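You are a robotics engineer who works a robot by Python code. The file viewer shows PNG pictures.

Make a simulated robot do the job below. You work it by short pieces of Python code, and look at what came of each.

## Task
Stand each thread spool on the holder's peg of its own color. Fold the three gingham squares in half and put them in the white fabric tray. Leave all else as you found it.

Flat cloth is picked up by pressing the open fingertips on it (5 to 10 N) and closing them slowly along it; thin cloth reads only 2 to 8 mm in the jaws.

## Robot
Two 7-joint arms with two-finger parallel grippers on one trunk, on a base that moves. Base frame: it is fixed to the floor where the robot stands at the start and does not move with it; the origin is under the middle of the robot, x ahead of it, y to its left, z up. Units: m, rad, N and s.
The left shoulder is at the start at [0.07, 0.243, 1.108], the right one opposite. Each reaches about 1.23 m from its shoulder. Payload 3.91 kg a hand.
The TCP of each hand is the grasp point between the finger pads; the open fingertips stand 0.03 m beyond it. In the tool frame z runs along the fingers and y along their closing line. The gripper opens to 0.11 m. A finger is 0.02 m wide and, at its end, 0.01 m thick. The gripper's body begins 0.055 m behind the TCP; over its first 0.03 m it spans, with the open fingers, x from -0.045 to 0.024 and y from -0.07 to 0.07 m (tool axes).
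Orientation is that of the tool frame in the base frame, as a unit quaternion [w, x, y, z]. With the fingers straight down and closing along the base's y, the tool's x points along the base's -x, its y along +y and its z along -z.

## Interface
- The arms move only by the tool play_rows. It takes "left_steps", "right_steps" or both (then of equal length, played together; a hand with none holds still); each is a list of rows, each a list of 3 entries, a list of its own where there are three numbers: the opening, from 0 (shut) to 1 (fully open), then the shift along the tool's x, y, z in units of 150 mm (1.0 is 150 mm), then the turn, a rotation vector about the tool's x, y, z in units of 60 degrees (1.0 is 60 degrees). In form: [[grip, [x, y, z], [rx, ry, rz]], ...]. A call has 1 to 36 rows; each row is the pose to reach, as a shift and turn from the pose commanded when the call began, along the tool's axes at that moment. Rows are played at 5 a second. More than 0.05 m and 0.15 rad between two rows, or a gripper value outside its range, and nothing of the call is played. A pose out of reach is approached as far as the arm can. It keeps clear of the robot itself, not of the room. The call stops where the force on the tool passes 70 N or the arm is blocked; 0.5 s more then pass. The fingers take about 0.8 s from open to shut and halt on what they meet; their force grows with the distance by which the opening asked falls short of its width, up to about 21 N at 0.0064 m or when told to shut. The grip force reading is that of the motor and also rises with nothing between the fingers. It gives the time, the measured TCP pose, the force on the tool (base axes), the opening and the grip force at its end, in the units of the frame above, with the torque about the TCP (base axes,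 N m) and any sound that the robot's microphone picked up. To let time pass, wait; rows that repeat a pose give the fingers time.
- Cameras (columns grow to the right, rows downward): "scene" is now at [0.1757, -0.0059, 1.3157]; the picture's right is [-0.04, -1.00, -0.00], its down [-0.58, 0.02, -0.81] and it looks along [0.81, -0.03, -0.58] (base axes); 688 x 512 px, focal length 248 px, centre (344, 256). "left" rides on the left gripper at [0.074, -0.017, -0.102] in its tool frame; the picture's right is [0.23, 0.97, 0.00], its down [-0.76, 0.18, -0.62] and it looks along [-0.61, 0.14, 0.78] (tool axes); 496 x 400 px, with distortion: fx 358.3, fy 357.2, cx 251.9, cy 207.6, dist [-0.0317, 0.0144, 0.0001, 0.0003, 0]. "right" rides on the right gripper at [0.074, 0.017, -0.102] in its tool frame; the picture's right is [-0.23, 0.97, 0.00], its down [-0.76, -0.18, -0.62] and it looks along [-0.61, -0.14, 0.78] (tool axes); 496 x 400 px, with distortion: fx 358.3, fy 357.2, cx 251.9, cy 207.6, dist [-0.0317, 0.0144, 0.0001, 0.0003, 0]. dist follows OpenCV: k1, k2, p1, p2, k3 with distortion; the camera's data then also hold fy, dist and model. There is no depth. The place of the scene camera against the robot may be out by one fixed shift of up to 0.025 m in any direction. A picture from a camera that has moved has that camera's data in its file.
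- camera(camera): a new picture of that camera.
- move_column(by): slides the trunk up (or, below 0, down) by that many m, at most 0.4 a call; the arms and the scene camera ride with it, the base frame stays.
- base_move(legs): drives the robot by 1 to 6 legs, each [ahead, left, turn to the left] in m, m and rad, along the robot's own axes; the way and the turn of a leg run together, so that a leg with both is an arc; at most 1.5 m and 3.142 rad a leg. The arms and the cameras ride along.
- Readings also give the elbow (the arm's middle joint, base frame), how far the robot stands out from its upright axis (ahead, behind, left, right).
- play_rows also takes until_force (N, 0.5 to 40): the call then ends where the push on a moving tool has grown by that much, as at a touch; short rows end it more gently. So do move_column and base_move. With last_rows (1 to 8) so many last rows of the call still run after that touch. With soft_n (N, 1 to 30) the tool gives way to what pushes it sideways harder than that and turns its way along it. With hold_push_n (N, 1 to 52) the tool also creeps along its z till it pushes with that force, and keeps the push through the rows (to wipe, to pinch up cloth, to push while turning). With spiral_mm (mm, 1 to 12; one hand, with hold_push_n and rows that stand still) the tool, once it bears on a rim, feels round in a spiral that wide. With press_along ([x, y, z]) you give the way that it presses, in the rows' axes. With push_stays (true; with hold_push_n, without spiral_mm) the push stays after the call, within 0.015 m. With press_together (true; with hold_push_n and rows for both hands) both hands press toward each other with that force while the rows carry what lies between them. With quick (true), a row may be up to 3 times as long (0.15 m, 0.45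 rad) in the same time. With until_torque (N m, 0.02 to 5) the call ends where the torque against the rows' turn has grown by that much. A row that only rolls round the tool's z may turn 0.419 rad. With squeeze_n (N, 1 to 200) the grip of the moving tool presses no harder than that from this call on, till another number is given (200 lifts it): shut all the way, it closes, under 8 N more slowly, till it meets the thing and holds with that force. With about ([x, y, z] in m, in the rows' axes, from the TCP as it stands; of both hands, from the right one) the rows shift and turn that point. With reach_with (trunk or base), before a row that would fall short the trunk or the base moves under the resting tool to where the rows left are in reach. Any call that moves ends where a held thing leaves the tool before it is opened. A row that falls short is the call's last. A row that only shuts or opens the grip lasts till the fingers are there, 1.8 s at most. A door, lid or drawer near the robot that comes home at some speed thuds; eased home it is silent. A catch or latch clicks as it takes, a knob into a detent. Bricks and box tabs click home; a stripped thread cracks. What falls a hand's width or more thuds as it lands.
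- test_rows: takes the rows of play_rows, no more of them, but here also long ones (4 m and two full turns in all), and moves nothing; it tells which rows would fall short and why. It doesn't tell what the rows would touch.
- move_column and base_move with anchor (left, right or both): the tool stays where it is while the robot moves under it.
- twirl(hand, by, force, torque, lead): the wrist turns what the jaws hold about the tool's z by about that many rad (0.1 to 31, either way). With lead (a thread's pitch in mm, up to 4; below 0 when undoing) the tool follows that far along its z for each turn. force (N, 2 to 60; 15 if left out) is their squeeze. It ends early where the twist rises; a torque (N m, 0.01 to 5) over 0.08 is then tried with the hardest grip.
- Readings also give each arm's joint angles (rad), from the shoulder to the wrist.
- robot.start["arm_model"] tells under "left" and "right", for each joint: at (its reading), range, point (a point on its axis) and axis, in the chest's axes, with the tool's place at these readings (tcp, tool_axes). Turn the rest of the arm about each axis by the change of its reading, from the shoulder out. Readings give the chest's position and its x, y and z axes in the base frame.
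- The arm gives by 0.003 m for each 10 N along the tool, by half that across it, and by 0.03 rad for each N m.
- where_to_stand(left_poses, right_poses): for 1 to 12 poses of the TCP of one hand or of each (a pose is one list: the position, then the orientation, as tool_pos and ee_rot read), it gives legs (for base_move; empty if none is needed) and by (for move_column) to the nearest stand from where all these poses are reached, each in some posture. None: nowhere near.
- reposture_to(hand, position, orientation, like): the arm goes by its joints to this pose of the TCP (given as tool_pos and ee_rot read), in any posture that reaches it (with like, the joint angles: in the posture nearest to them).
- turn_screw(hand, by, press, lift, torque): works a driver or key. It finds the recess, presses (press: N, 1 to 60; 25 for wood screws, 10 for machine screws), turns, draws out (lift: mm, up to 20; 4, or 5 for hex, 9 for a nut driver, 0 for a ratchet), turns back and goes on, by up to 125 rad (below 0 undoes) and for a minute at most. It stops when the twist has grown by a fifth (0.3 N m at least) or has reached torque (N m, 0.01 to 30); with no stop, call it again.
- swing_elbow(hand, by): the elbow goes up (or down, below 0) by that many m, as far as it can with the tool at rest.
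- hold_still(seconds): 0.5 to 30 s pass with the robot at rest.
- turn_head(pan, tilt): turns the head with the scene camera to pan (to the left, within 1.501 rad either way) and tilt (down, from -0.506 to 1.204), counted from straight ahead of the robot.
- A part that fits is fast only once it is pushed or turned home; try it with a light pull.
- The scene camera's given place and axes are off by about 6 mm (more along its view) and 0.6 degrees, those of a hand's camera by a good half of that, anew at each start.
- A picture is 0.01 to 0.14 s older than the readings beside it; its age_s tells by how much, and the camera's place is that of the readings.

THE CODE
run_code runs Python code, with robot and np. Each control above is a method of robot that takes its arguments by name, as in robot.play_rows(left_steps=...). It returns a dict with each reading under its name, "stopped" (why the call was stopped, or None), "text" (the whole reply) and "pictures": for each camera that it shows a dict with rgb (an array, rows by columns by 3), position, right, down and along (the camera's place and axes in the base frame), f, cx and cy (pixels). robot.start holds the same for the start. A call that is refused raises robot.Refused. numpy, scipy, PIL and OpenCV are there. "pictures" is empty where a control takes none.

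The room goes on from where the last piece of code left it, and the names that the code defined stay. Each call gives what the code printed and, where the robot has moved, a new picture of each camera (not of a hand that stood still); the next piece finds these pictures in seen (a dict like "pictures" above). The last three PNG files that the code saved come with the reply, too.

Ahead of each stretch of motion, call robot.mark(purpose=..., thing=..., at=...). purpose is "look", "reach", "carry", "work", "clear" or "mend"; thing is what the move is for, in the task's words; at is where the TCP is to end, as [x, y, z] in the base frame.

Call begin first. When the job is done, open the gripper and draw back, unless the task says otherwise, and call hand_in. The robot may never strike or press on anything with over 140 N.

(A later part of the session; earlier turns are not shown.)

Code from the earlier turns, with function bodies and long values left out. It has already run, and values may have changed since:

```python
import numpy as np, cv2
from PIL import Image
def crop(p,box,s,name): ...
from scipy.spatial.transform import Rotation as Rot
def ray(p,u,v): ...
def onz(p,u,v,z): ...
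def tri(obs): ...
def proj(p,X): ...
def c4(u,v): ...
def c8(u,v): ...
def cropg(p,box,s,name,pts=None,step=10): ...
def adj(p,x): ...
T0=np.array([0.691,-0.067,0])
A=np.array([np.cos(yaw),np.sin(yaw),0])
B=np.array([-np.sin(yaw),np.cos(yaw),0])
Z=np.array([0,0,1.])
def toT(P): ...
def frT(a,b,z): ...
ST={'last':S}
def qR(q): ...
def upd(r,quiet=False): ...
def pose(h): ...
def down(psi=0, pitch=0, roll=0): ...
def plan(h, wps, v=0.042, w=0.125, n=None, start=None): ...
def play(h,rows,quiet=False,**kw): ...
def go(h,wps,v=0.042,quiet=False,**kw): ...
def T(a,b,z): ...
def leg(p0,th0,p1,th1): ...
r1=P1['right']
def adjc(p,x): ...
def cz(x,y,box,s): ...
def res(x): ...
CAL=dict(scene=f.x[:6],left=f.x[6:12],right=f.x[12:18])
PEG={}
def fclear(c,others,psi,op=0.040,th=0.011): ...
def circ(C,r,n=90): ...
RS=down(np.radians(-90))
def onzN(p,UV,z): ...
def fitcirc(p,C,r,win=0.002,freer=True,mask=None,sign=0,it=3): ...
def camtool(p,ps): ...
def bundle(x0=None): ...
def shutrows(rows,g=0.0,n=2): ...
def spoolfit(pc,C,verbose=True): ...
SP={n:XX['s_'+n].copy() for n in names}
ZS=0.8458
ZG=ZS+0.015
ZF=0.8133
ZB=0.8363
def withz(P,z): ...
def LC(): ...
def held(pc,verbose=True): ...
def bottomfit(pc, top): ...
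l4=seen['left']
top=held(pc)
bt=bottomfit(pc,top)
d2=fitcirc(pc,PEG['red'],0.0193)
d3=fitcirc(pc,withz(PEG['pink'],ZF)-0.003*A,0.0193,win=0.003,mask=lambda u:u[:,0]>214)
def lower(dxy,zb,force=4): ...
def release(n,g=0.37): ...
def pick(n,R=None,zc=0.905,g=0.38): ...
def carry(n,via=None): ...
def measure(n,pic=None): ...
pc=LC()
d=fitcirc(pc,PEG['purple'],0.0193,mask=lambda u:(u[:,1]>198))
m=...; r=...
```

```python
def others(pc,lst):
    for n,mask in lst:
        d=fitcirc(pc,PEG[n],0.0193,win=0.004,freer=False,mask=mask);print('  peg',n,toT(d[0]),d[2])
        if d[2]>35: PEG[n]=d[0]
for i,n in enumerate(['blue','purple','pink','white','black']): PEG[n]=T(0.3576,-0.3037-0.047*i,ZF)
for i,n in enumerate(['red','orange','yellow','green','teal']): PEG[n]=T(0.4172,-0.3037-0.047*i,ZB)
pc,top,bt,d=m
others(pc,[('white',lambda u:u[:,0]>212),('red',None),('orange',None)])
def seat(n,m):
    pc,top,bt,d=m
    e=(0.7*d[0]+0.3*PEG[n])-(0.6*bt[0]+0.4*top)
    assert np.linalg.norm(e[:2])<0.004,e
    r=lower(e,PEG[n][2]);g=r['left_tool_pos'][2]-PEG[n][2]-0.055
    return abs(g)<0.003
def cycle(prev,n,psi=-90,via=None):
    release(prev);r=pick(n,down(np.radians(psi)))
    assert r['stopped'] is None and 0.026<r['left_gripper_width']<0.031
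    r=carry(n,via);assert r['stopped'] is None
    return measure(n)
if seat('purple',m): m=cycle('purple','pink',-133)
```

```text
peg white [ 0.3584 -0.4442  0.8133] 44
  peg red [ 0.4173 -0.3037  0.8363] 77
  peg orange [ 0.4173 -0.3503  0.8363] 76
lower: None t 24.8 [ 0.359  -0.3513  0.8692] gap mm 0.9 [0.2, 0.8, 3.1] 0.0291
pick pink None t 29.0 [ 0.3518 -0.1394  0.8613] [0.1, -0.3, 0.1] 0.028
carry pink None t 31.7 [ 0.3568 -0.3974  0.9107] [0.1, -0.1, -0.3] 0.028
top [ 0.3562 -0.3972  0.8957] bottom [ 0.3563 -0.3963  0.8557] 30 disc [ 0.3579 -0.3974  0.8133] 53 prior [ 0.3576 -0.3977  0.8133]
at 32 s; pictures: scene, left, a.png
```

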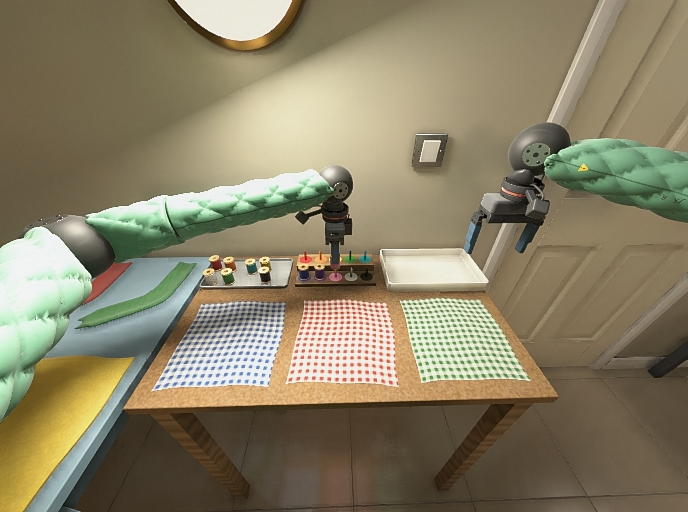

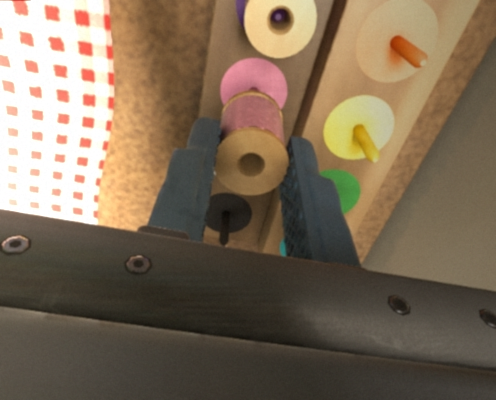

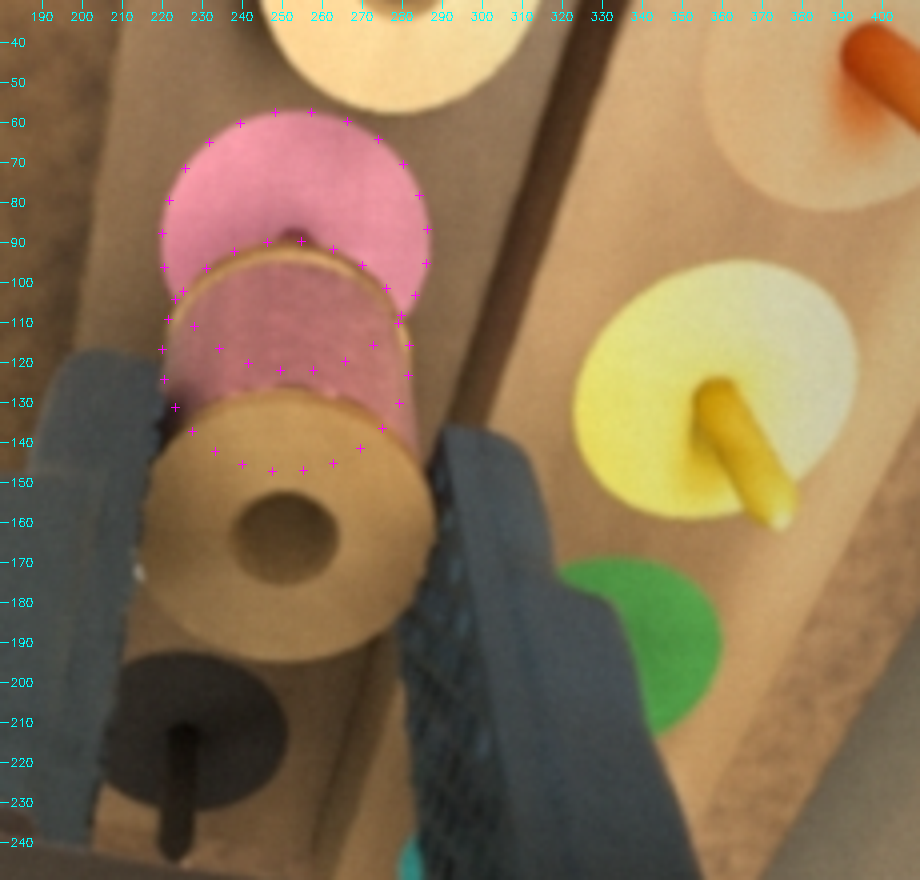

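```python
def carry(n,via=None):
    p,R0=pose('left');zb=PEG[n][2];tgt=withz(PEG[n],zb+0.097)
    robot.mark(purpose='carry',thing=n+' thread spool',at=withz(PEG[n],zb+0.055).tolist())
    u=withz(tgt-p,0);L=np.linalg.norm(u);u/=L
    zh=max(tgt[2]+0.016,0.93)
    if via is None: via=[withz(p,0.905),withz(p+u*0.03,0.926),withz(tgt-u*0.04,zh)]
    q=(R0.inv()*RS).as_rotvec();fr=np.linspace(0,1,len(via)+1)**1.3
    wps=[(v_,R0*Rot.from_rotvec(k*q),0) for v_,k in zip(via,fr)]+[(tgt,RS,0,0.8)]
    r=go('left',wps,v=0.04,quiet=True)
    print('carry',n,r['stopped'],'t',r['clock'],toT(r['left_tool_pos']),r['left_ft_force'],r['left_gripper_width'])
    return r
pc,top,bt,d=m
others(pc,[('black',lambda u:u[:,0]>212),('yellow',None)])
PEG['white']=T(0.358,-0.4445,ZF)
if seat('pink',m): m=cycle('pink','white')
```

```text
peg black [ 0.358  -0.491   0.8133] 53
  peg yellow [ 0.4172 -0.397   0.8363] 85
lower: stopped in row 6 (left hand): the force on the tool changed by as much as was asked; the commanded pose now lies on the row's line, as far along as the tool got t 34.3 [ 0.3584 -0.3985  0.8693] gap mm 1.0 [-0.1, -0.3, -0.2] 0.028
pick white None t 39.8 [ 0.3505 -0.0307  0.8758] [6.7, 2.0, 32.9] 0.0
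Traceback (most recent call last):
  File "code22", line 16, in <module>
    if seat('pink',m): m=cycle('pink','white')
                         ~~~~~^^^^^^^^^^^^^^^^
  File "code21", line 18, in cycle
    assert r['stopped'] is None and 0.026<r['left_gripper_width']<0.031
           ^^^^^^^^^^^^^^^^^^^^^^^^^^^^^^^^^^^^^^^^^^^^^^^^^^^^^^^^^^^^
AssertionError
at 40 s; pictures: scene, left
```

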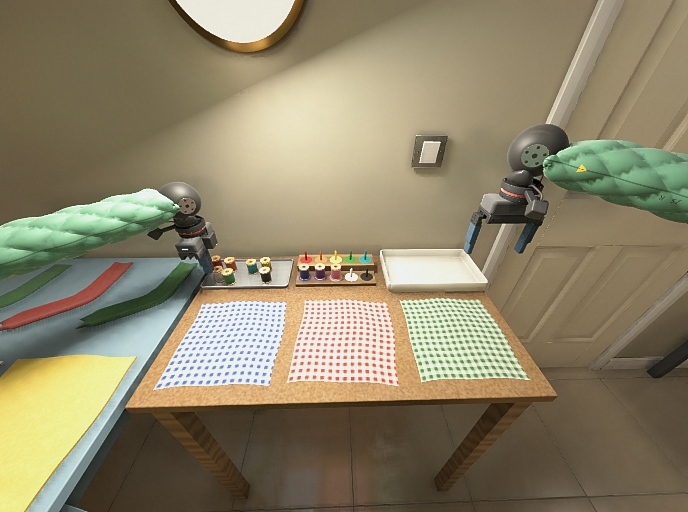

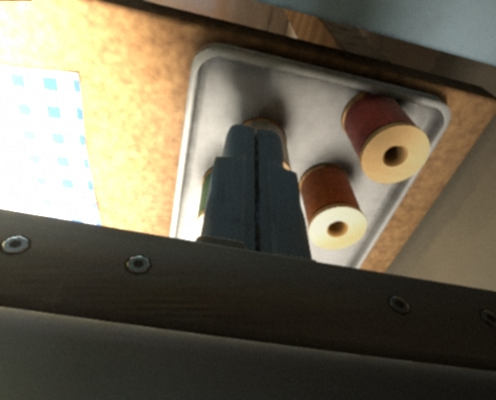

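```python
print(ST['last']['text'])
pc=LC()
for n in ('red','orange'):
    print(n,toT(SP[n]));spoolfit(pc,SP[n])
cropg(pc,(180,70,440,260),5,'a.png',list(proj(pc,circ(SP['white'],0.015,24)))+list(proj(pc,circ(SP['white']-0.04*Z,0.015,24))))
cropg(seen['scene'],(190,235,390,300),6,'b.png')
```

```text
clock: 39.8
left_tool_pos: [1.042, -0.0425, 0.8758]
left_ee_rot: [0.012, 0.646, 0.763, 0.008]
left_ft_force: [6.7, 2.0, 32.9]
left_ft_torque: [-0.17, -0.49, 0.06]
left_gripper_width: 0.0
left_grip_force: 4.5
left_joint angles: [1.405, 1.042, -1.426, 1.808, 1.473, -1.562, -0.813]
left_elbow: [0.595, 0.206, 1.063]
right_tool_pos: [1.0516, -0.7824, 1.0127]
right_ee_rot: [-0.001, -0.084, 0.996, 0.001]
right_ft_force: [-0.1, 0.1, 0.1]
right_ft_torque: [-0.03, -0.01, 0.01]
right_gripper_width: 0.11
right_grip_force: 0.1
right_joint angles: [1.672, 1.166, -1.489, 2.065, -1.456, 1.703, -2.234]
right_elbow: [0.777, -1.2, 1.136]
left joints allow a turn about the tool's z of: [2.094, -3.84]
trunk travel left (down, up): [-0.553, 0.387]
robot x, y, heading: [0.345, -0.5423, 0.165]
stands out: [0.82, 0.27, 0.78, 0.81]
chest position: [0.3518, -0.538, 1.1071]
chest axes: [[0.9858, 0.1676, -0.0061], [-0.1676, 0.9859, 0.0014], [0.0062, -0.0003, 1.0]]
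head pan, tilt: [-0.04, 0.613]
red [ 0.4159 -0.0215  0.8458]
  rim [ 0.4144 -0.021   0.8458] 0.01505 80 hole [ 0.4145 -0.0211  0.8458] 0.00531 85
orange [ 0.4072 -0.0682  0.8458]
  rim [ 0.4057 -0.0686  0.8458] 0.01554 45 hole [ 0.4058 -0.0681  0.8458] 0.00523 90
at 40 s; pictures: a.png, b.png
```

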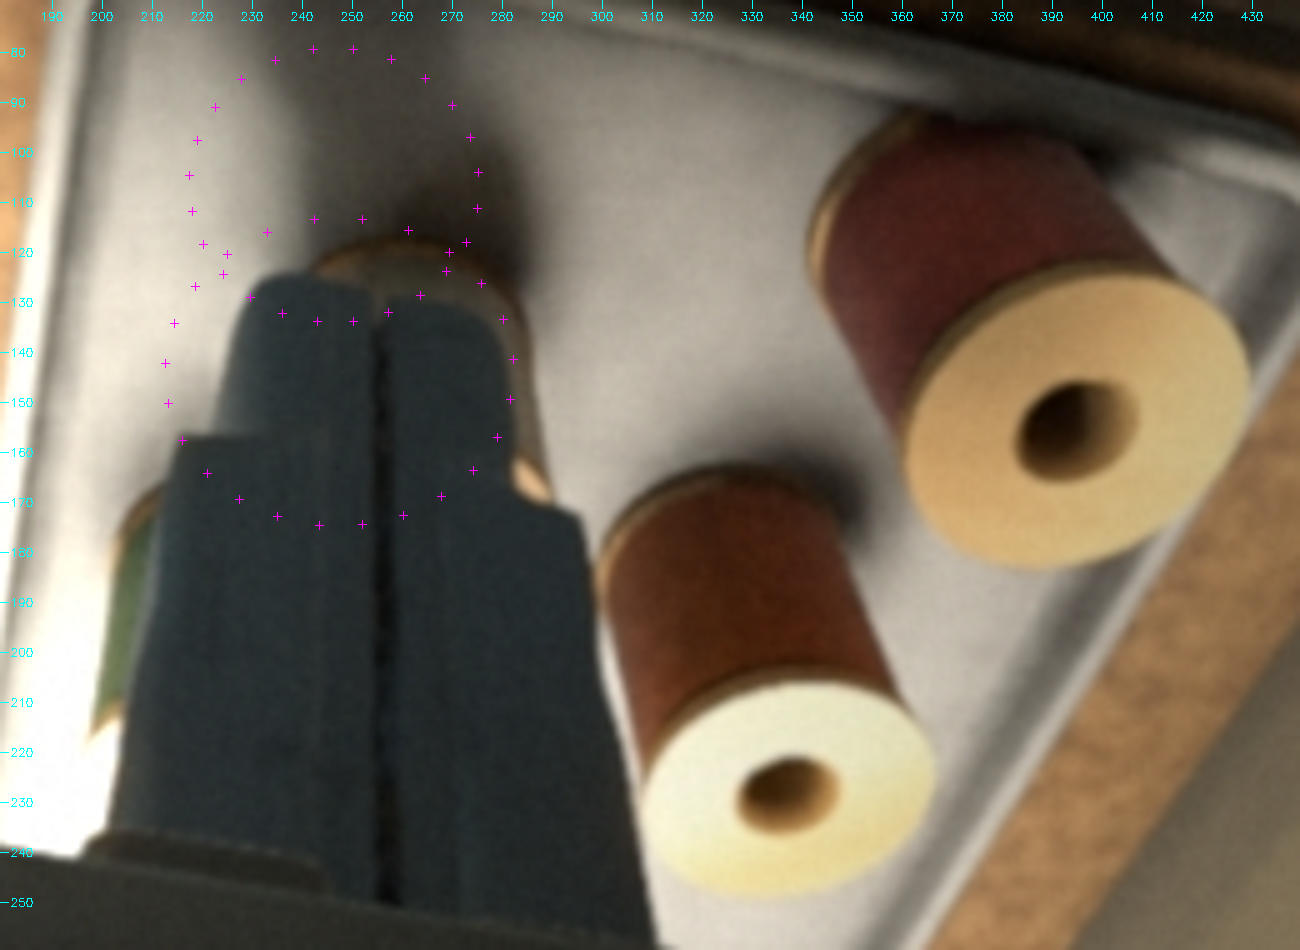

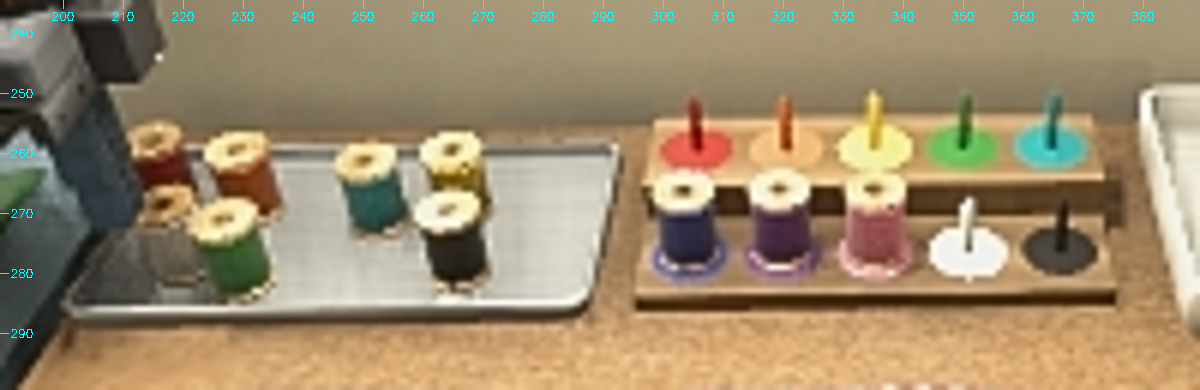

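```python
cmd=(withz(SP['white'],ZG),RS)
tgt=withz(SP['white'],0.897)
robot.mark(purpose='mend',thing='white thread spool',at=tgt.tolist())
rows=plan('left',[(withz(tgt,0.884),RS,0),(tgt,RS,0.4)],v=0.01,start=cmd)
r=play('left',rows);print(len(rows),r['left_ee_rot'])
```

```text
stopped: None t 42.0
  left T [ 0.3472 -0.0312  0.8963] F [0.1, 0.0, -0.2] w 0.0437 gf 0.0
  right T [ 0.245  -0.7619  1.013 ] F [-0.1, 0.1, -0.1] w 0.11 gf 0.1
6 [0.001, 0.649, 0.761, -0.002]
at 42 s; pictures: scene, left
```

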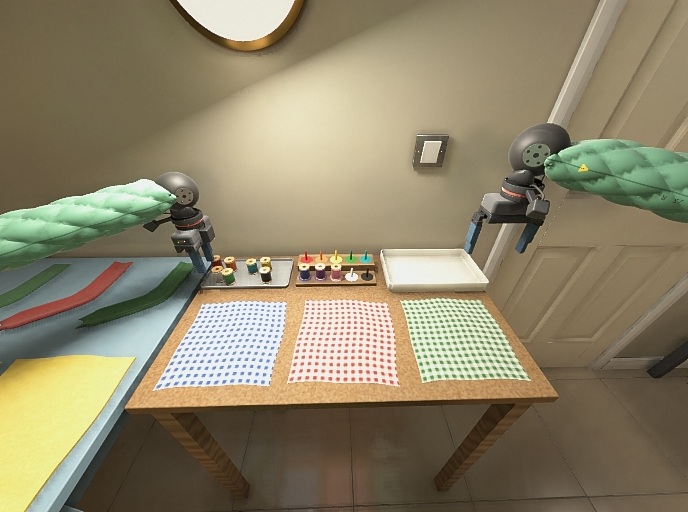

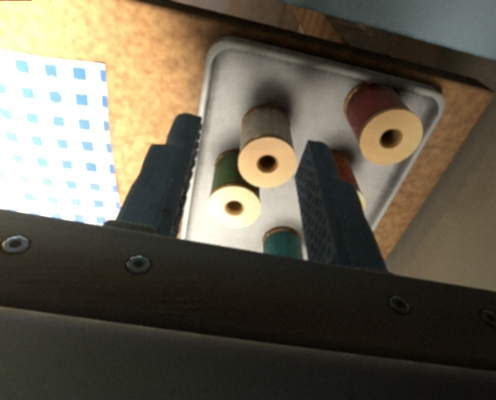

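```python
pc=LC()
for n,u in dict(white=(267,162),green=(234,207),red=(391,137)).items():
    print(n,toT(SP[n]));a_,b_=spoolfit(pc,onz(pc,*u,ZS));SP[n]=(a_[0]+b_[0])/2
p=T(0.3584,-0.3985,0.8693);tg=T(0.3493,-0.0308,ZG);g=0.38
wps=[(withz(p,0.8913),RS,g,0.8),(withz(p*0.6+tg*0.4,0.915),RS,g),(withz(tg,0.89),RS,g),(tg,RS,g,0.5)]
rows=plan('left',wps,v=0.036,start=(p,RS))
for r_ in rows: print(round(r_[0],2),toT(p+RS.apply(np.array(r_[1])*0.15)))
```

```text
white [ 0.3493 -0.0308  0.8458]
  rim [ 0.3594 -0.05    0.8458] 0.01524 54 hole [ 0.3594 -0.0501  0.8458] 0.00522 86
green [ 0.35   -0.0814  0.8458]
  rim [ 0.3483 -0.0816  0.8458] 0.01459 37 hole [ 0.3485 -0.0824  0.8458] 0.00505 87
red [ 0.4159 -0.0215  0.8458]
  rim [ 0.4144 -0.0219  0.8458] 0.01507 87 hole [ 0.4146 -0.022   0.8458] 0.00528 90
0.38 [ 0.3584 -0.3985  0.8849]
0.38 [ 0.3582 -0.3921  0.8979]
0.38 [ 0.3576 -0.3643  0.9058]
0.38 [ 0.3565 -0.3235  0.9112]
0.38 [ 0.3555 -0.28    0.9143]
0.38 [ 0.3545 -0.2429  0.915 ]
0.38 [ 0.3536 -0.2035  0.914 ]
0.38 [ 0.3525 -0.1597  0.9118]
0.38 [ 0.3514 -0.116   0.9085]
0.38 [ 0.3504 -0.0772  0.9042]
0.38 [ 0.3497 -0.0476  0.8988]
0.38 [ 0.3493 -0.0321  0.8925]
0.38 [ 0.3493 -0.0308  0.8822]
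0.38 [ 0.3493 -0.0308  0.8678]
0.38 [ 0.3493 -0.0308  0.8608]
at 42 s; pictures: none, as the robot has not moved
```

```python
SP['orange']=T(0.4058,-0.0683,ZS)
rem=['red','orange','teal','yellow','white','green','black']
def clr(n,psis=(-130,-120,-110,-100,-90,-80,-70,-60,-50)):
    print(n,{ps:round(1000*fclear(SP[n],[SP[m] for m in rem if m!=n],np.radians(ps),op=0.042)) for ps in psis})
for n in rem: clr(n)
def grab(n,R,g=0.38):
    p,R0=pose('left');tgt=withz(SP[n],ZG)
    big=np.linalg.norm((tgt-p)[:2])>0.005
    wps=[(withz(tgt,0.888 if big else p[2]-0.008),R,g,0.5 if big else 1),(tgt,R,g)]
    rows=plan('left',wps,v=0.011)
    r=play('left',shutrows(shutrows(rows,g,1),0.0,1),True,squeeze_n=15)
    print('grab',n,r['stopped'],'t',r['clock'],toT(r['left_tool_pos']),r['left_ft_force'],r['left_gripper_width'])
    assert r['stopped'] is None and 0.026<r['left_gripper_width']<0.031 and abs(r['left_ft_force'][2])<5
    return r
```

```text
red {-130: 16, -120: 20, -110: 22, -100: 17, -90: 14, -80: 13, -70: 14, -60: 11, -50: 5}
orange {-130: 1, -120: 2, -110: 3, -100: 2, -90: 2, -80: 4, -70: 9, -60: 11, -50: 5}
teal {-130: 2, -120: 7, -110: 11, -100: 15, -90: 19, -80: 22, -70: 19, -60: 16, -50: 12}
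yellow {-130: 2, -120: 7, -110: 4, -100: 2, -90: 3, -80: 3, -70: 3, -60: 2, -50: 4}
white {-130: 1, -120: 2, -110: 3, -100: 2, -90: 2, -80: 4, -70: 1, -60: -3, -50: -8}
green {-130: 8, -120: 12, -110: 13, -100: 11, -90: 9, -80: 5, -70: 1, -60: -3, -50: -8}
black {-130: 14, -120: 9, -110: 4, -100: 2, -90: 3, -80: 3, -70: 3, -60: 2, -50: 4}
at 42 s; pictures: none, as the robot has not moved
```

```python
robot.mark(purpose='reach',thing='white thread spool',at=withz(SP['white'],ZG).tolist())
r=grab('white',down(np.radians(-80)),0.35)
pc=LC();print(toT(held(pc)))
def carry(n,via=None):
    p,R0=pose('left');zb=PEG[n][2];tgt=withz(PEG[n],zb+0.099)
    robot.mark(purpose='carry',thing=n+' thread spool',at=withz(PEG[n],zb+0.055).tolist())
    u=withz(tgt-p,0);L=np.linalg.norm(u);u/=L
    zh=max(tgt[2]+0.016,0.93)
    if via is None: via=[(withz(p,0.906),0.7),(withz(p+u*0.03,0.928),0.8),(withz(tgt-u*0.06,zh+0.003),1),(withz(tgt-u*0.012,zh-0.005),0.65)]
    q=(R0.inv()*RS).as_rotvec();fr=[0,0.1,0.85,1]
    wps=[(v_,R0*Rot.from_rotvec(k*q),0,s_) for (v_,s_),k in zip(via,fr)]+[(tgt,RS,0,0.4)]
    r=go('left',wps,v=0.036,quiet=True)
    print('carry',n,r['stopped'],'t',r['clock'],toT(r['left_tool_pos']),r['left_ft_force'],r['left_gripper_width'])
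    return r
r=carry('white');m=measure('white')
```

```text
grab white None t 45.4 [ 0.3588 -0.0496  0.8606] [-0.2, -0.5, 1.1] 0.0291
  rim [ 0.3594 -0.0501  0.8456] 0.01526 54 hole [ 0.3594 -0.0503  0.8456] 0.00523 87
[ 0.3594 -0.0502  0.8456]
carry white None t 49.9 [ 0.3594 -0.4445  0.9113] [0.3, -0.2, -0.1] 0.0291
top [ 0.359  -0.4449  0.8963] bottom [ 0.3589 -0.4439  0.8563] 29 disc [ 0.3583 -0.4446  0.8133] 53 prior [ 0.358  -0.4445  0.8133]
at 50 s; pictures: scene, left, a.png
```

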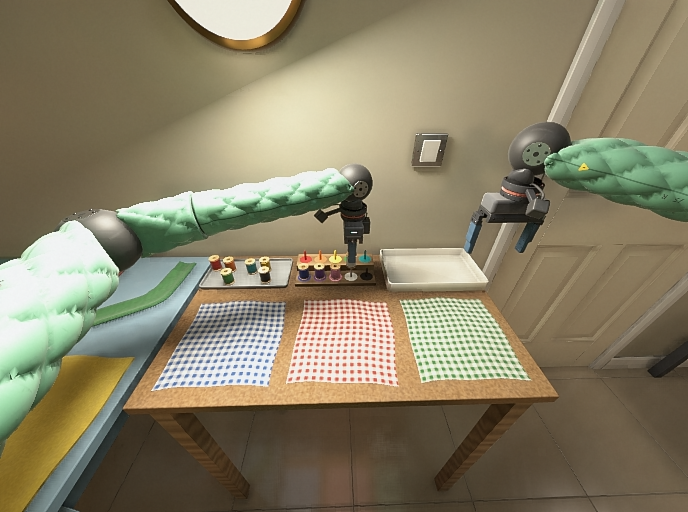

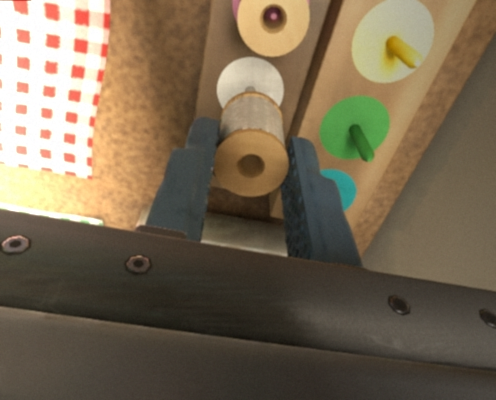

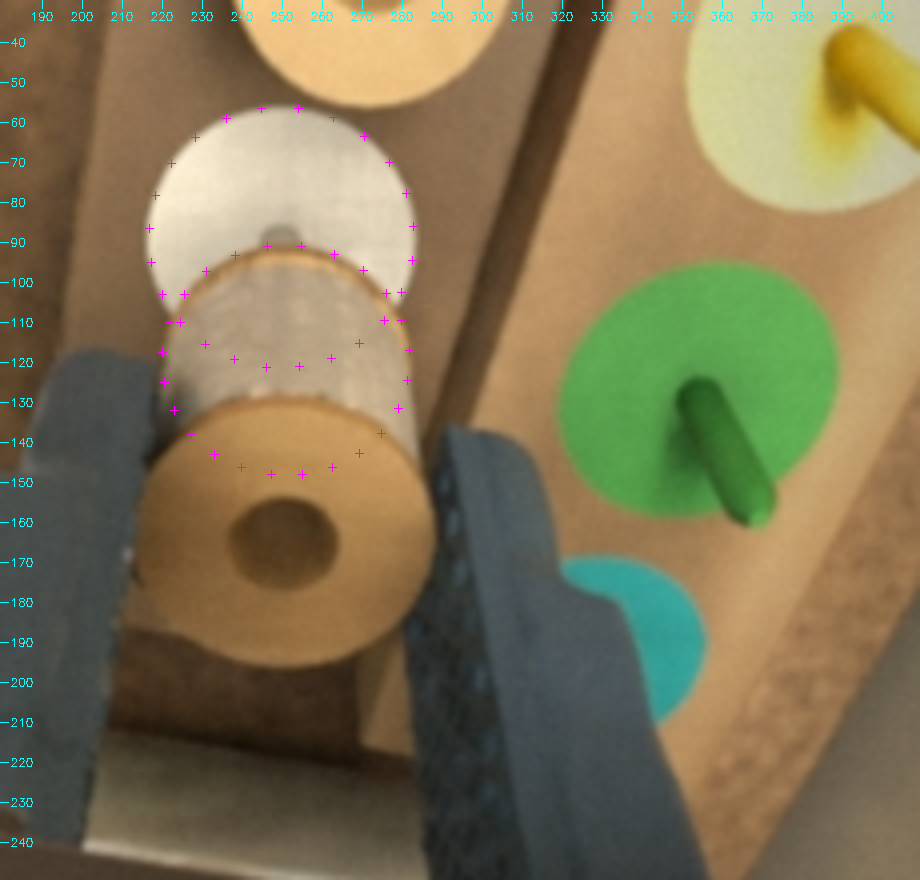

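```python
def reach(n,R,g=0.38):
    p,R0=pose('left');tgt=withz(SP[n],0.893)
    robot.mark(purpose='reach',thing=n+' thread spool',at=withz(SP[n],ZG).tolist())
    u=withz(tgt-p,0);L=np.linalg.norm(u);u/=L;q=(R0.inv()*R).as_rotvec()
    z1=p[2]+0.024;zh=max(z1+0.014,0.915)
    wps=[(withz(p,z1),R0,g,0.6),(withz(p+u*0.035,zh),R0*Rot.from_rotvec(0.1*q),g,0.8),(withz(tgt-u*0.06,max(0.915,zh-0.008)),R0*Rot.from_rotvec(0.85*q),g),(withz(tgt-u*0.012,0.905),R,g,0.65),(tgt,R,g,0.45)]
    r=go('left',wps,v=0.036,quiet=True)
    print('reach',n,r['stopped'],'t',r['clock'],toT(r['left_tool_pos']),r['left_ft_force'],r['left_gripper_width'])
    assert r['stopped'] is None
    pc=adjc(robot.camera(camera='left')['pictures']['left'],CAL['left'])
    a_,b_=spoolfit(pc,SP[n]);c=(a_[0]+b_[0])/2
    assert np.linalg.norm(c-SP[n])<0.004 and b_[2]>45
    SP[n]=c
def cycle(prev,n,psi=-90,g=0.38):
    R=down(np.radians(psi));release(prev);reach(n,R,g);grab(n,R,g)
    r=carry(n);assert r['stopped'] is None
    return measure(n)
pc,top,bt,d=m
others(pc,[('green',None)]);PEG['teal']=PEG['green']-0.047*B
if seat('white',m): m=cycle('white','black',-128)
```

```text
peg green [ 0.4176 -0.4444  0.8363] 63
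lower: stopped in row 6 (left hand): the force on the tool changed by as much as was asked; the commanded pose now lies on the row's line, as far along as the tool got t 52.6 [ 0.3591 -0.4446  0.8684] gap mm 0.1 [-0.1, -0.6, 1.9] 0.0291
reach black None t 56.3 [ 0.3552 -0.1877  0.8937] [0.1, -0.3, -0.2] 0.0412
  rim [ 0.3542 -0.1879  0.8458] 0.0151 73 hole [ 0.3537 -0.1886  0.8458] 0.00516 73
grab black None t 58.7 [ 0.3539 -0.189   0.8607] [0.1, -0.3, 0.8] 0.0291
carry black None t 62.1 [ 0.3574 -0.4913  0.9123] [-0.1, -0.4, 0.0] 0.0291
top [ 0.3569 -0.4901  0.8973] bottom [ 0.3568 -0.4894  0.8573] 33 disc [ 0.3586 -0.4916  0.8133] 52 prior [ 0.358  -0.491   0.8133]
at 62 s; pictures: scene, left, a.png
```

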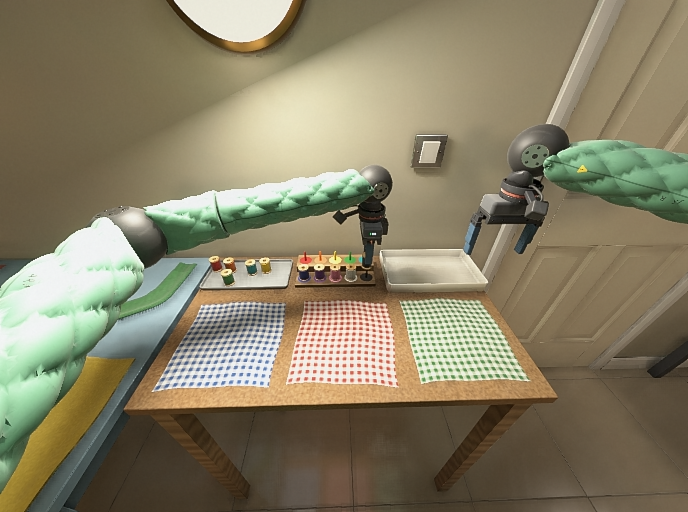

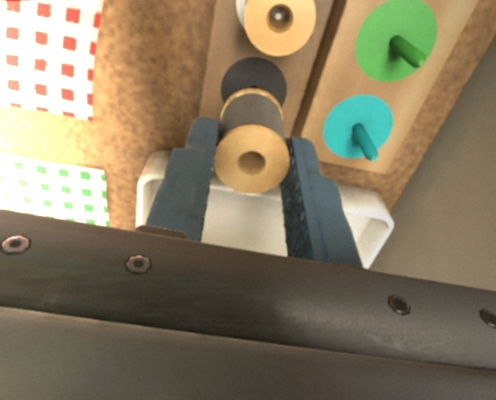

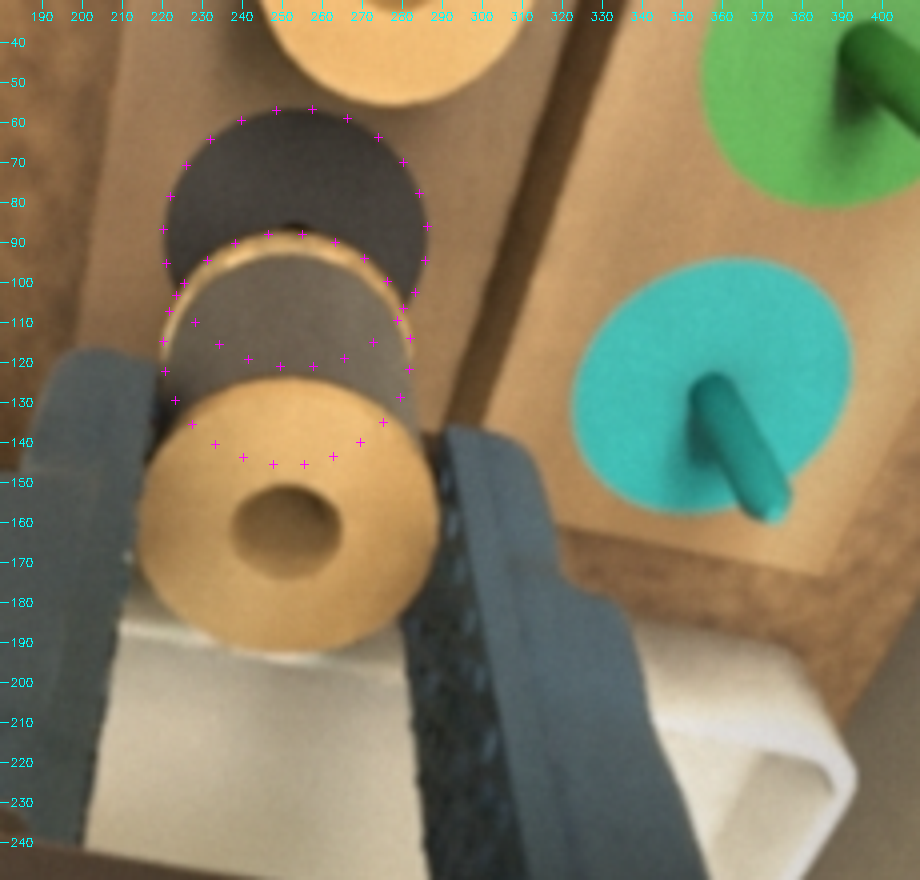

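```python
pc,top,bt,d=m;l_black=pc
others(pc,[('teal',None)])
if seat('black',m):
    l_black2=adjc(robot.camera(camera='left')['pictures']['left'],CAL['left'])
    m=cycle('black','teal')
```

```text
peg teal [ 0.4177 -0.491   0.8363] 84
lower: stopped in row 6 (left hand): the force on the tool changed by as much as was asked; the commanded pose now lies on the row's line, as far along as the tool got t 64.7 [ 0.3593 -0.4922  0.8687] gap mm 0.4 [0.0, 0.0, -0.1] 0.0291
reach teal None t 68.8 [ 0.3957 -0.1378  0.8928] [-0.1, -0.2, -0.1] 0.0412
  rim [ 0.3953 -0.1374  0.8458] 0.01507 71 hole [ 0.3952 -0.1378  0.8458] 0.00523 74
grab teal None t 71.3 [ 0.3951 -0.1373  0.8612] [0.0, -0.5, 0.8] 0.0288
carry teal None t 74.9 [ 0.4162 -0.4909  0.9359] [0.1, -0.1, -0.1] 0.0288
top [ 0.4157 -0.4906  0.9209] bottom [ 0.4155 -0.49    0.8809] 37 disc [ 0.4183 -0.4912  0.8363] 53 prior [ 0.4177 -0.491   0.8363]
at 75 s; pictures: scene, left, a.png
```

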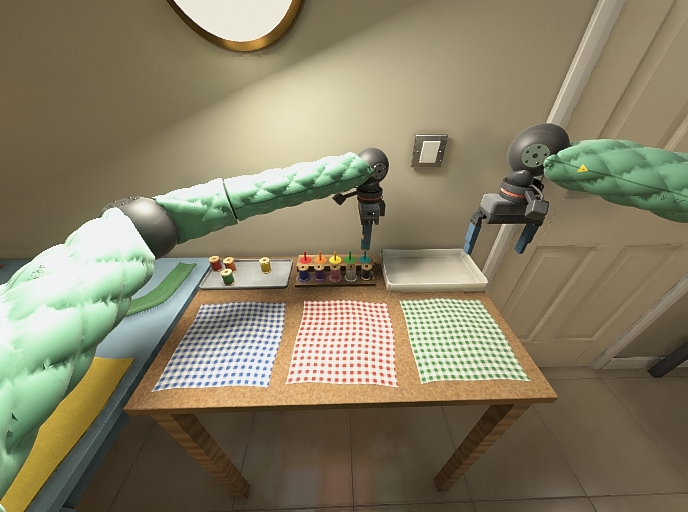

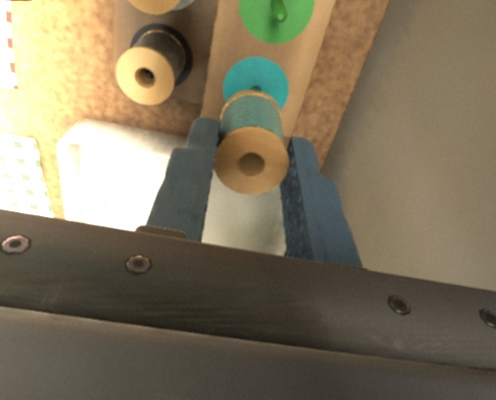

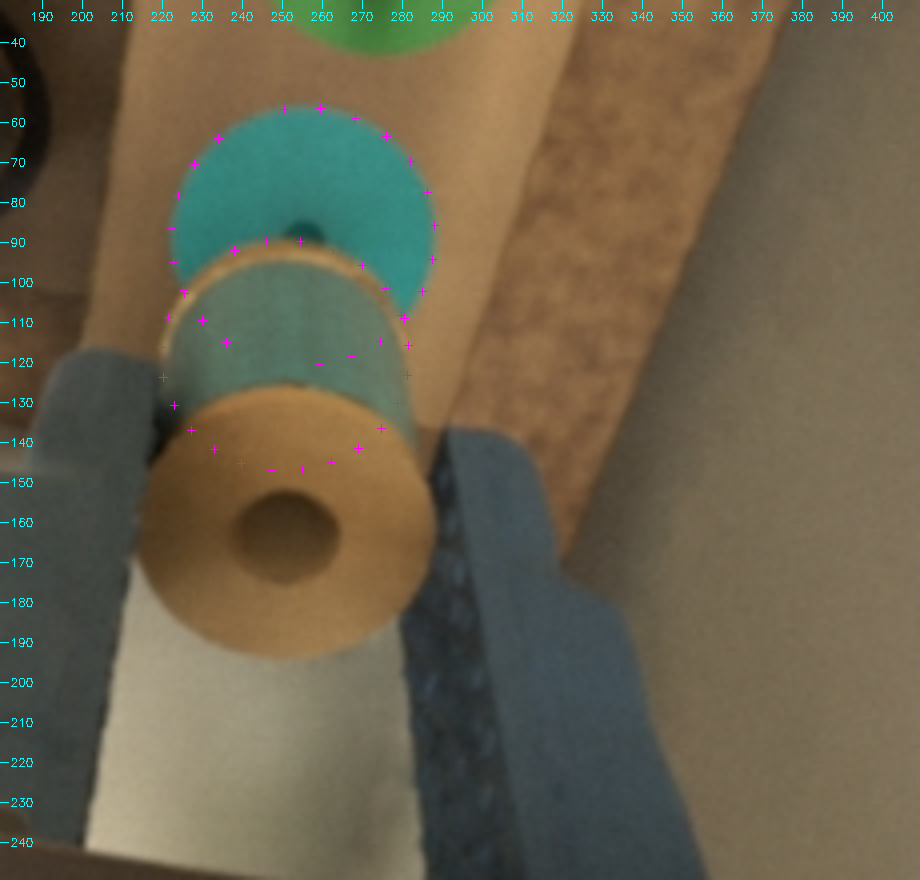

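```python
l_teal=m[0]
if seat('teal',m): m=cycle('teal','green')
```

```text
lower: None t 77.4 [ 0.419  -0.4918  0.8913] gap mm -0.0 [0.1, -0.4, 2.6] 0.0288
reach green None t 82.3 [ 0.3486 -0.0827  0.8936] [0.1, -0.3, 0.1] 0.0409
  rim [ 0.3484 -0.0821  0.8458] 0.01497 75 hole [ 0.3484 -0.0826  0.8458] 0.00519 72
grab green None t 85.0 [ 0.3481 -0.0826  0.8609] [0.1, 0.2, 0.8] 0.0294
carry green None t 89.4 [ 0.417  -0.4443  0.936 ] [0.0, -0.3, -0.1] 0.0294
top [ 0.4165 -0.4441  0.921 ] bottom [ 0.4165 -0.4431  0.881 ] 36 disc [ 0.4184 -0.4439  0.8363] 53 prior [ 0.4176 -0.4444  0.8363]
at 89 s; pictures: scene, left, a.png
```

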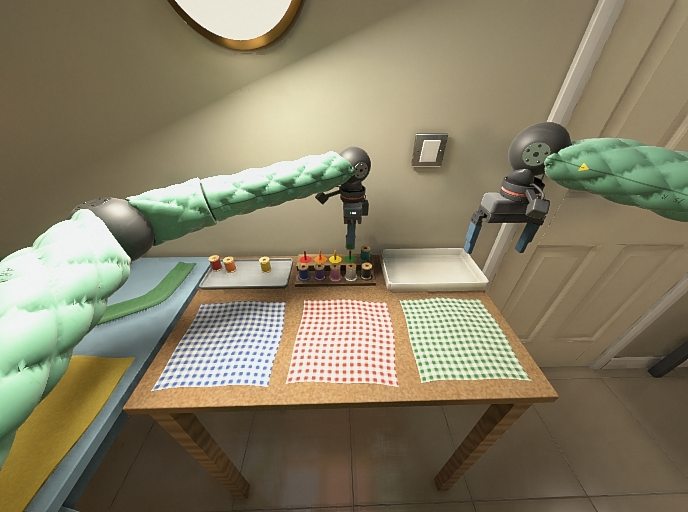

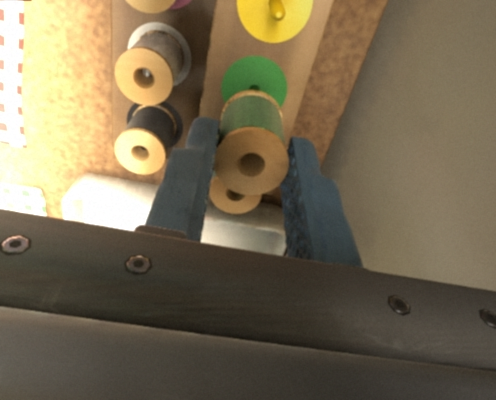

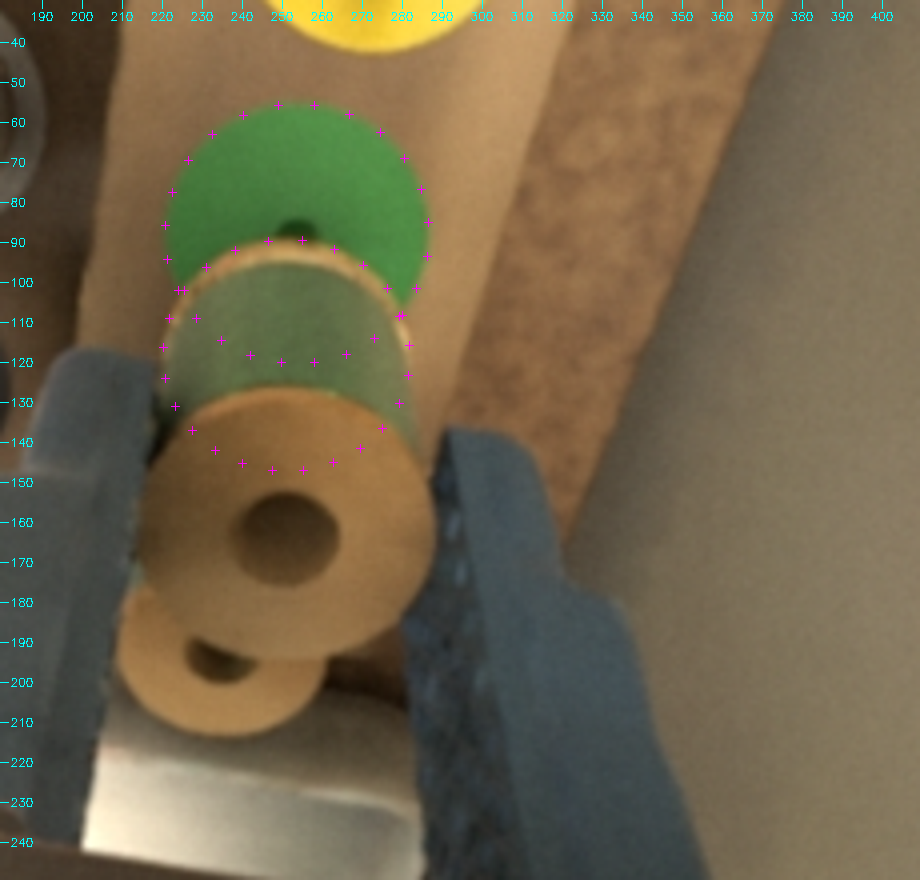

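```python
if seat('green',m):
    m=cycle('green','yellow')
    if m[3][2]>35 and seat('yellow',m): m=cycle('yellow','orange')
```

```text
lower: stopped in row 6 (left hand): the force on the tool changed by as much as was asked; the commanded pose now lies on the row's line, as far along as the tool got t 92.1 [ 0.4181 -0.4441  0.8909] gap mm -0.4 [0.5, -0.3, -0.3] 0.0294
reach yellow None t 95.5 [ 0.4052 -0.1799  0.8924] [0.1, -0.4, -0.1] 0.0403
  rim [ 0.4038 -0.1784  0.8457] 0.01483 68 hole [ 0.4039 -0.179   0.8457] 0.00513 82
grab yellow None t 98.2 [ 0.4035 -0.1784  0.8614] [0.1, -0.6, 1.0] 0.0291
carry yellow None t 101.1 [ 0.4181 -0.3967  0.9354] [-0.1, -0.2, 0.0] 0.0291
top [ 0.4177 -0.397   0.9204] bottom [ 0.4173 -0.3965  0.8804] 30 disc [ 0.4181 -0.3974  0.8363] 53 prior [ 0.4172 -0.397   0.8363]
lower: None t 103.2 [ 0.4183 -0.3967  0.8913] gap mm -0.0 [-0.3, -0.6, 1.4] 0.0291
reach orange None t 107.9 [ 0.4052 -0.0678  0.8925] [0.1, -0.2, -0.2] 0.0403
  rim [ 0.4061 -0.068   0.8458] 0.01493 79 hole [ 0.4062 -0.0685  0.8458] 0.00518 72
grab orange None t 110.2 [ 0.4058 -0.0688  0.8614] [0.0, 0.1, 1.7] 0.0291
carry orange None t 113.8 [ 0.4177 -0.3507  0.936 ] [0.0, -0.2, 0.0] 0.0291
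top [ 0.4172 -0.3498  0.921 ] bottom [ 0.4167 -0.3492  0.881 ] 28 disc [ 0.4179 -0.3499  0.8363] 53 prior [ 0.4173 -0.3503  0.8363]
at 114 s; pictures: scene, left, a.png
```

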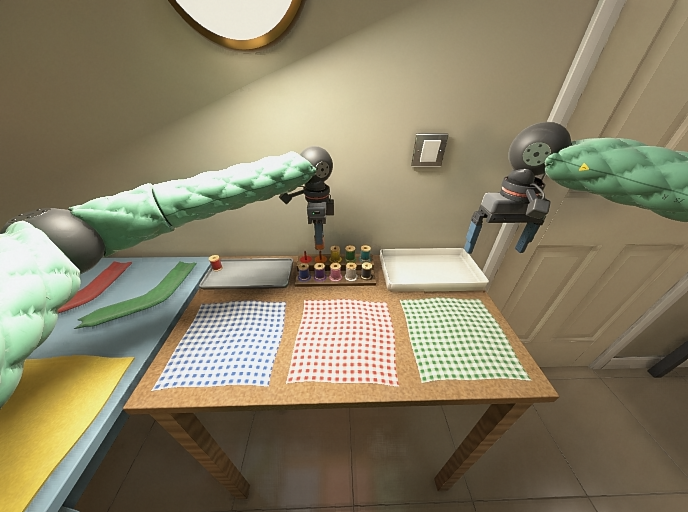

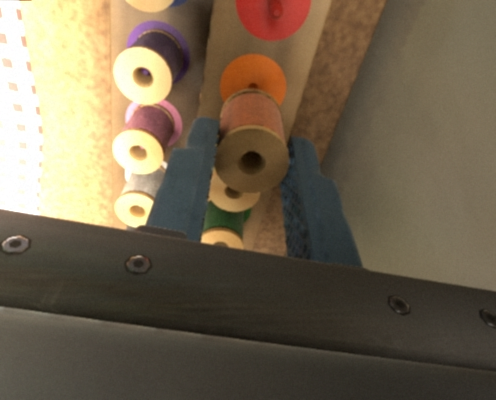

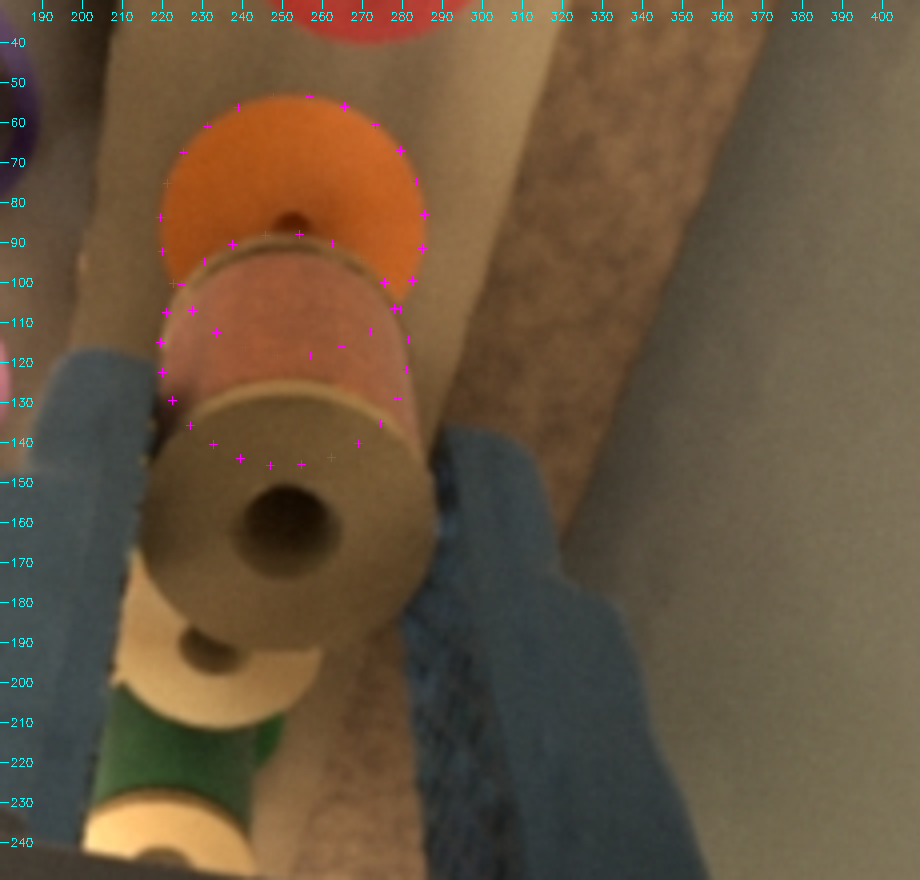

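```python
if seat('orange',m):
    m=cycle('orange','red')
    if m[3][2]>35: print(seat('red',m))
```

```text
lower: None t 116.0 [ 0.4183 -0.3504  0.8914] gap mm 0.1 [-0.2, -1.1, 2.4] 0.0291
reach red None t 120.9 [ 0.4148 -0.0226  0.8939] [0.1, -0.3, -0.1] 0.0409
  rim [ 0.4142 -0.0211  0.8458] 0.01498 81 hole [ 0.4142 -0.0216  0.8458] 0.00516 79
grab red None t 123.1 [ 0.4137 -0.0213  0.8605] [0.2, 0.2, 1.3] 0.0291
carry red None t 127.0 [ 0.4179 -0.3035  0.935 ] [0.1, -0.2, -0.4] 0.0291
top [ 0.4174 -0.3032  0.92  ] bottom [ 0.4168 -0.3023  0.88  ] 39 disc [ 0.4177 -0.3028  0.8363] 47 prior [ 0.4173 -0.3037  0.8363]
lower: None t 129.4 [ 0.4177 -0.3035  0.8905] gap mm -0.8 [1.3, -0.5, 0.8] 0.0291
True
at 129 s; pictures: scene, left, a.png
```

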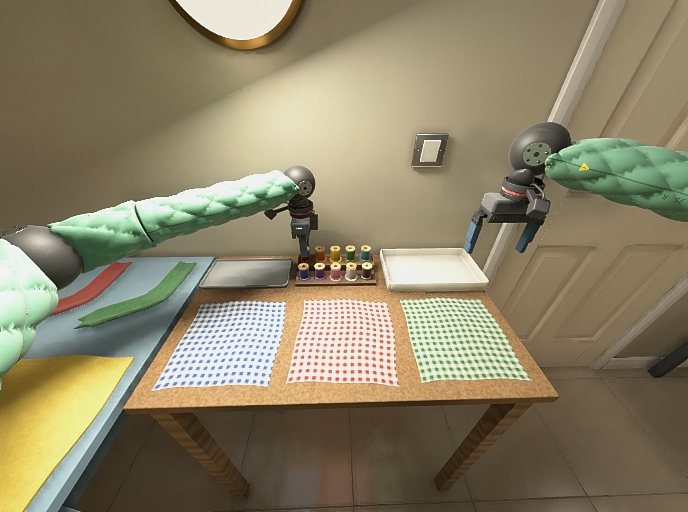

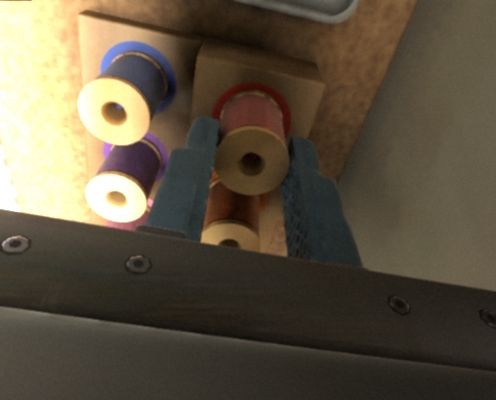

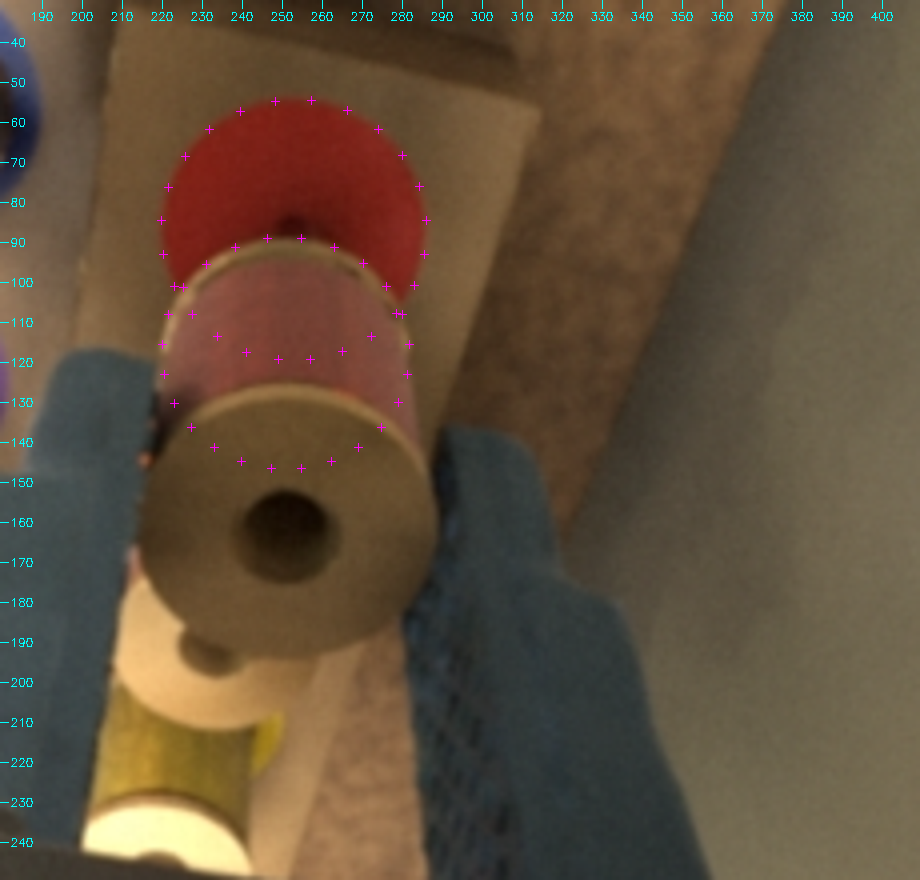

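```python
def ortho(pc,z,ar=(-0.02,0.52),br=(0.02,-0.86),ppm=1500,name=None,grid=0.05,marks=()):
    H=int((ar[1]-ar[0])*ppm);W=int((br[0]-br[1])*ppm)
    a=ar[1]-(np.arange(H)+.5)/ppm;b=br[0]-(np.arange(W)+.5)/ppm
    P=T0+a[:,None,None]*A+b[None,:,None]*B+z*Z
    uv=proj(pc,P.reshape(-1,3)).reshape(H,W,2).astype(np.float32)
    bad=((P-pc['position'])@pc['along'])<0.02;uv[bad]=-10
    im=cv2.remap(pc['rgb'],uv[...,0],uv[...,1],cv2.INTER_CUBIC)
    raw=im.copy()
    for aa in np.arange(np.ceil(ar[0]/grid)*grid,ar[1],grid):
        y=int((ar[1]-aa)*ppm);cv2.putText(im,'%.2f'%aa,(2,y+4),0,0.4,(0,255,255),1)
        for bb in np.arange(np.ceil(br[1]/grid)*grid,br[0],grid):
            x=int((br[0]-bb)*ppm);cv2.drawMarker(im,(x,y),(0,0,0),cv2.MARKER_CROSS,7,1)
    for bb in np.arange(np.ceil(br[1]/grid)*grid,br[0],grid):
        cv2.putText(im,'%.2f'%bb,(int((br[0]-bb)*ppm)-18,12),0,0.4,(0,255,255),1)
    for aa,bb in marks: cv2.drawMarker(im,(int((br[0]-bb)*ppm),int((ar[1]-aa)*ppm)),(255,0,255),cv2.MARKER_TILTED_CROSS,11,2)
    if name: Image.fromarray(im).save(name)
    return raw
def SC(): return adjc(robot.camera(camera='scene')['pictures']['scene'],CAL['scene'])
sc=SC();ortho(sc,0.80,name='a.png');
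r1c=adjc(r1,CAL['right'])
ortho(sc,0.825,(0.27,0.53),(-0.5,-0.88),2500,'b.png',0.02)
ortho(r1c,0.825,(0.27,0.53),(-0.5,-0.88),2500,'c.png',0.02);
```

```text
at 129 s; pictures: a.png, b.png, c.png
```

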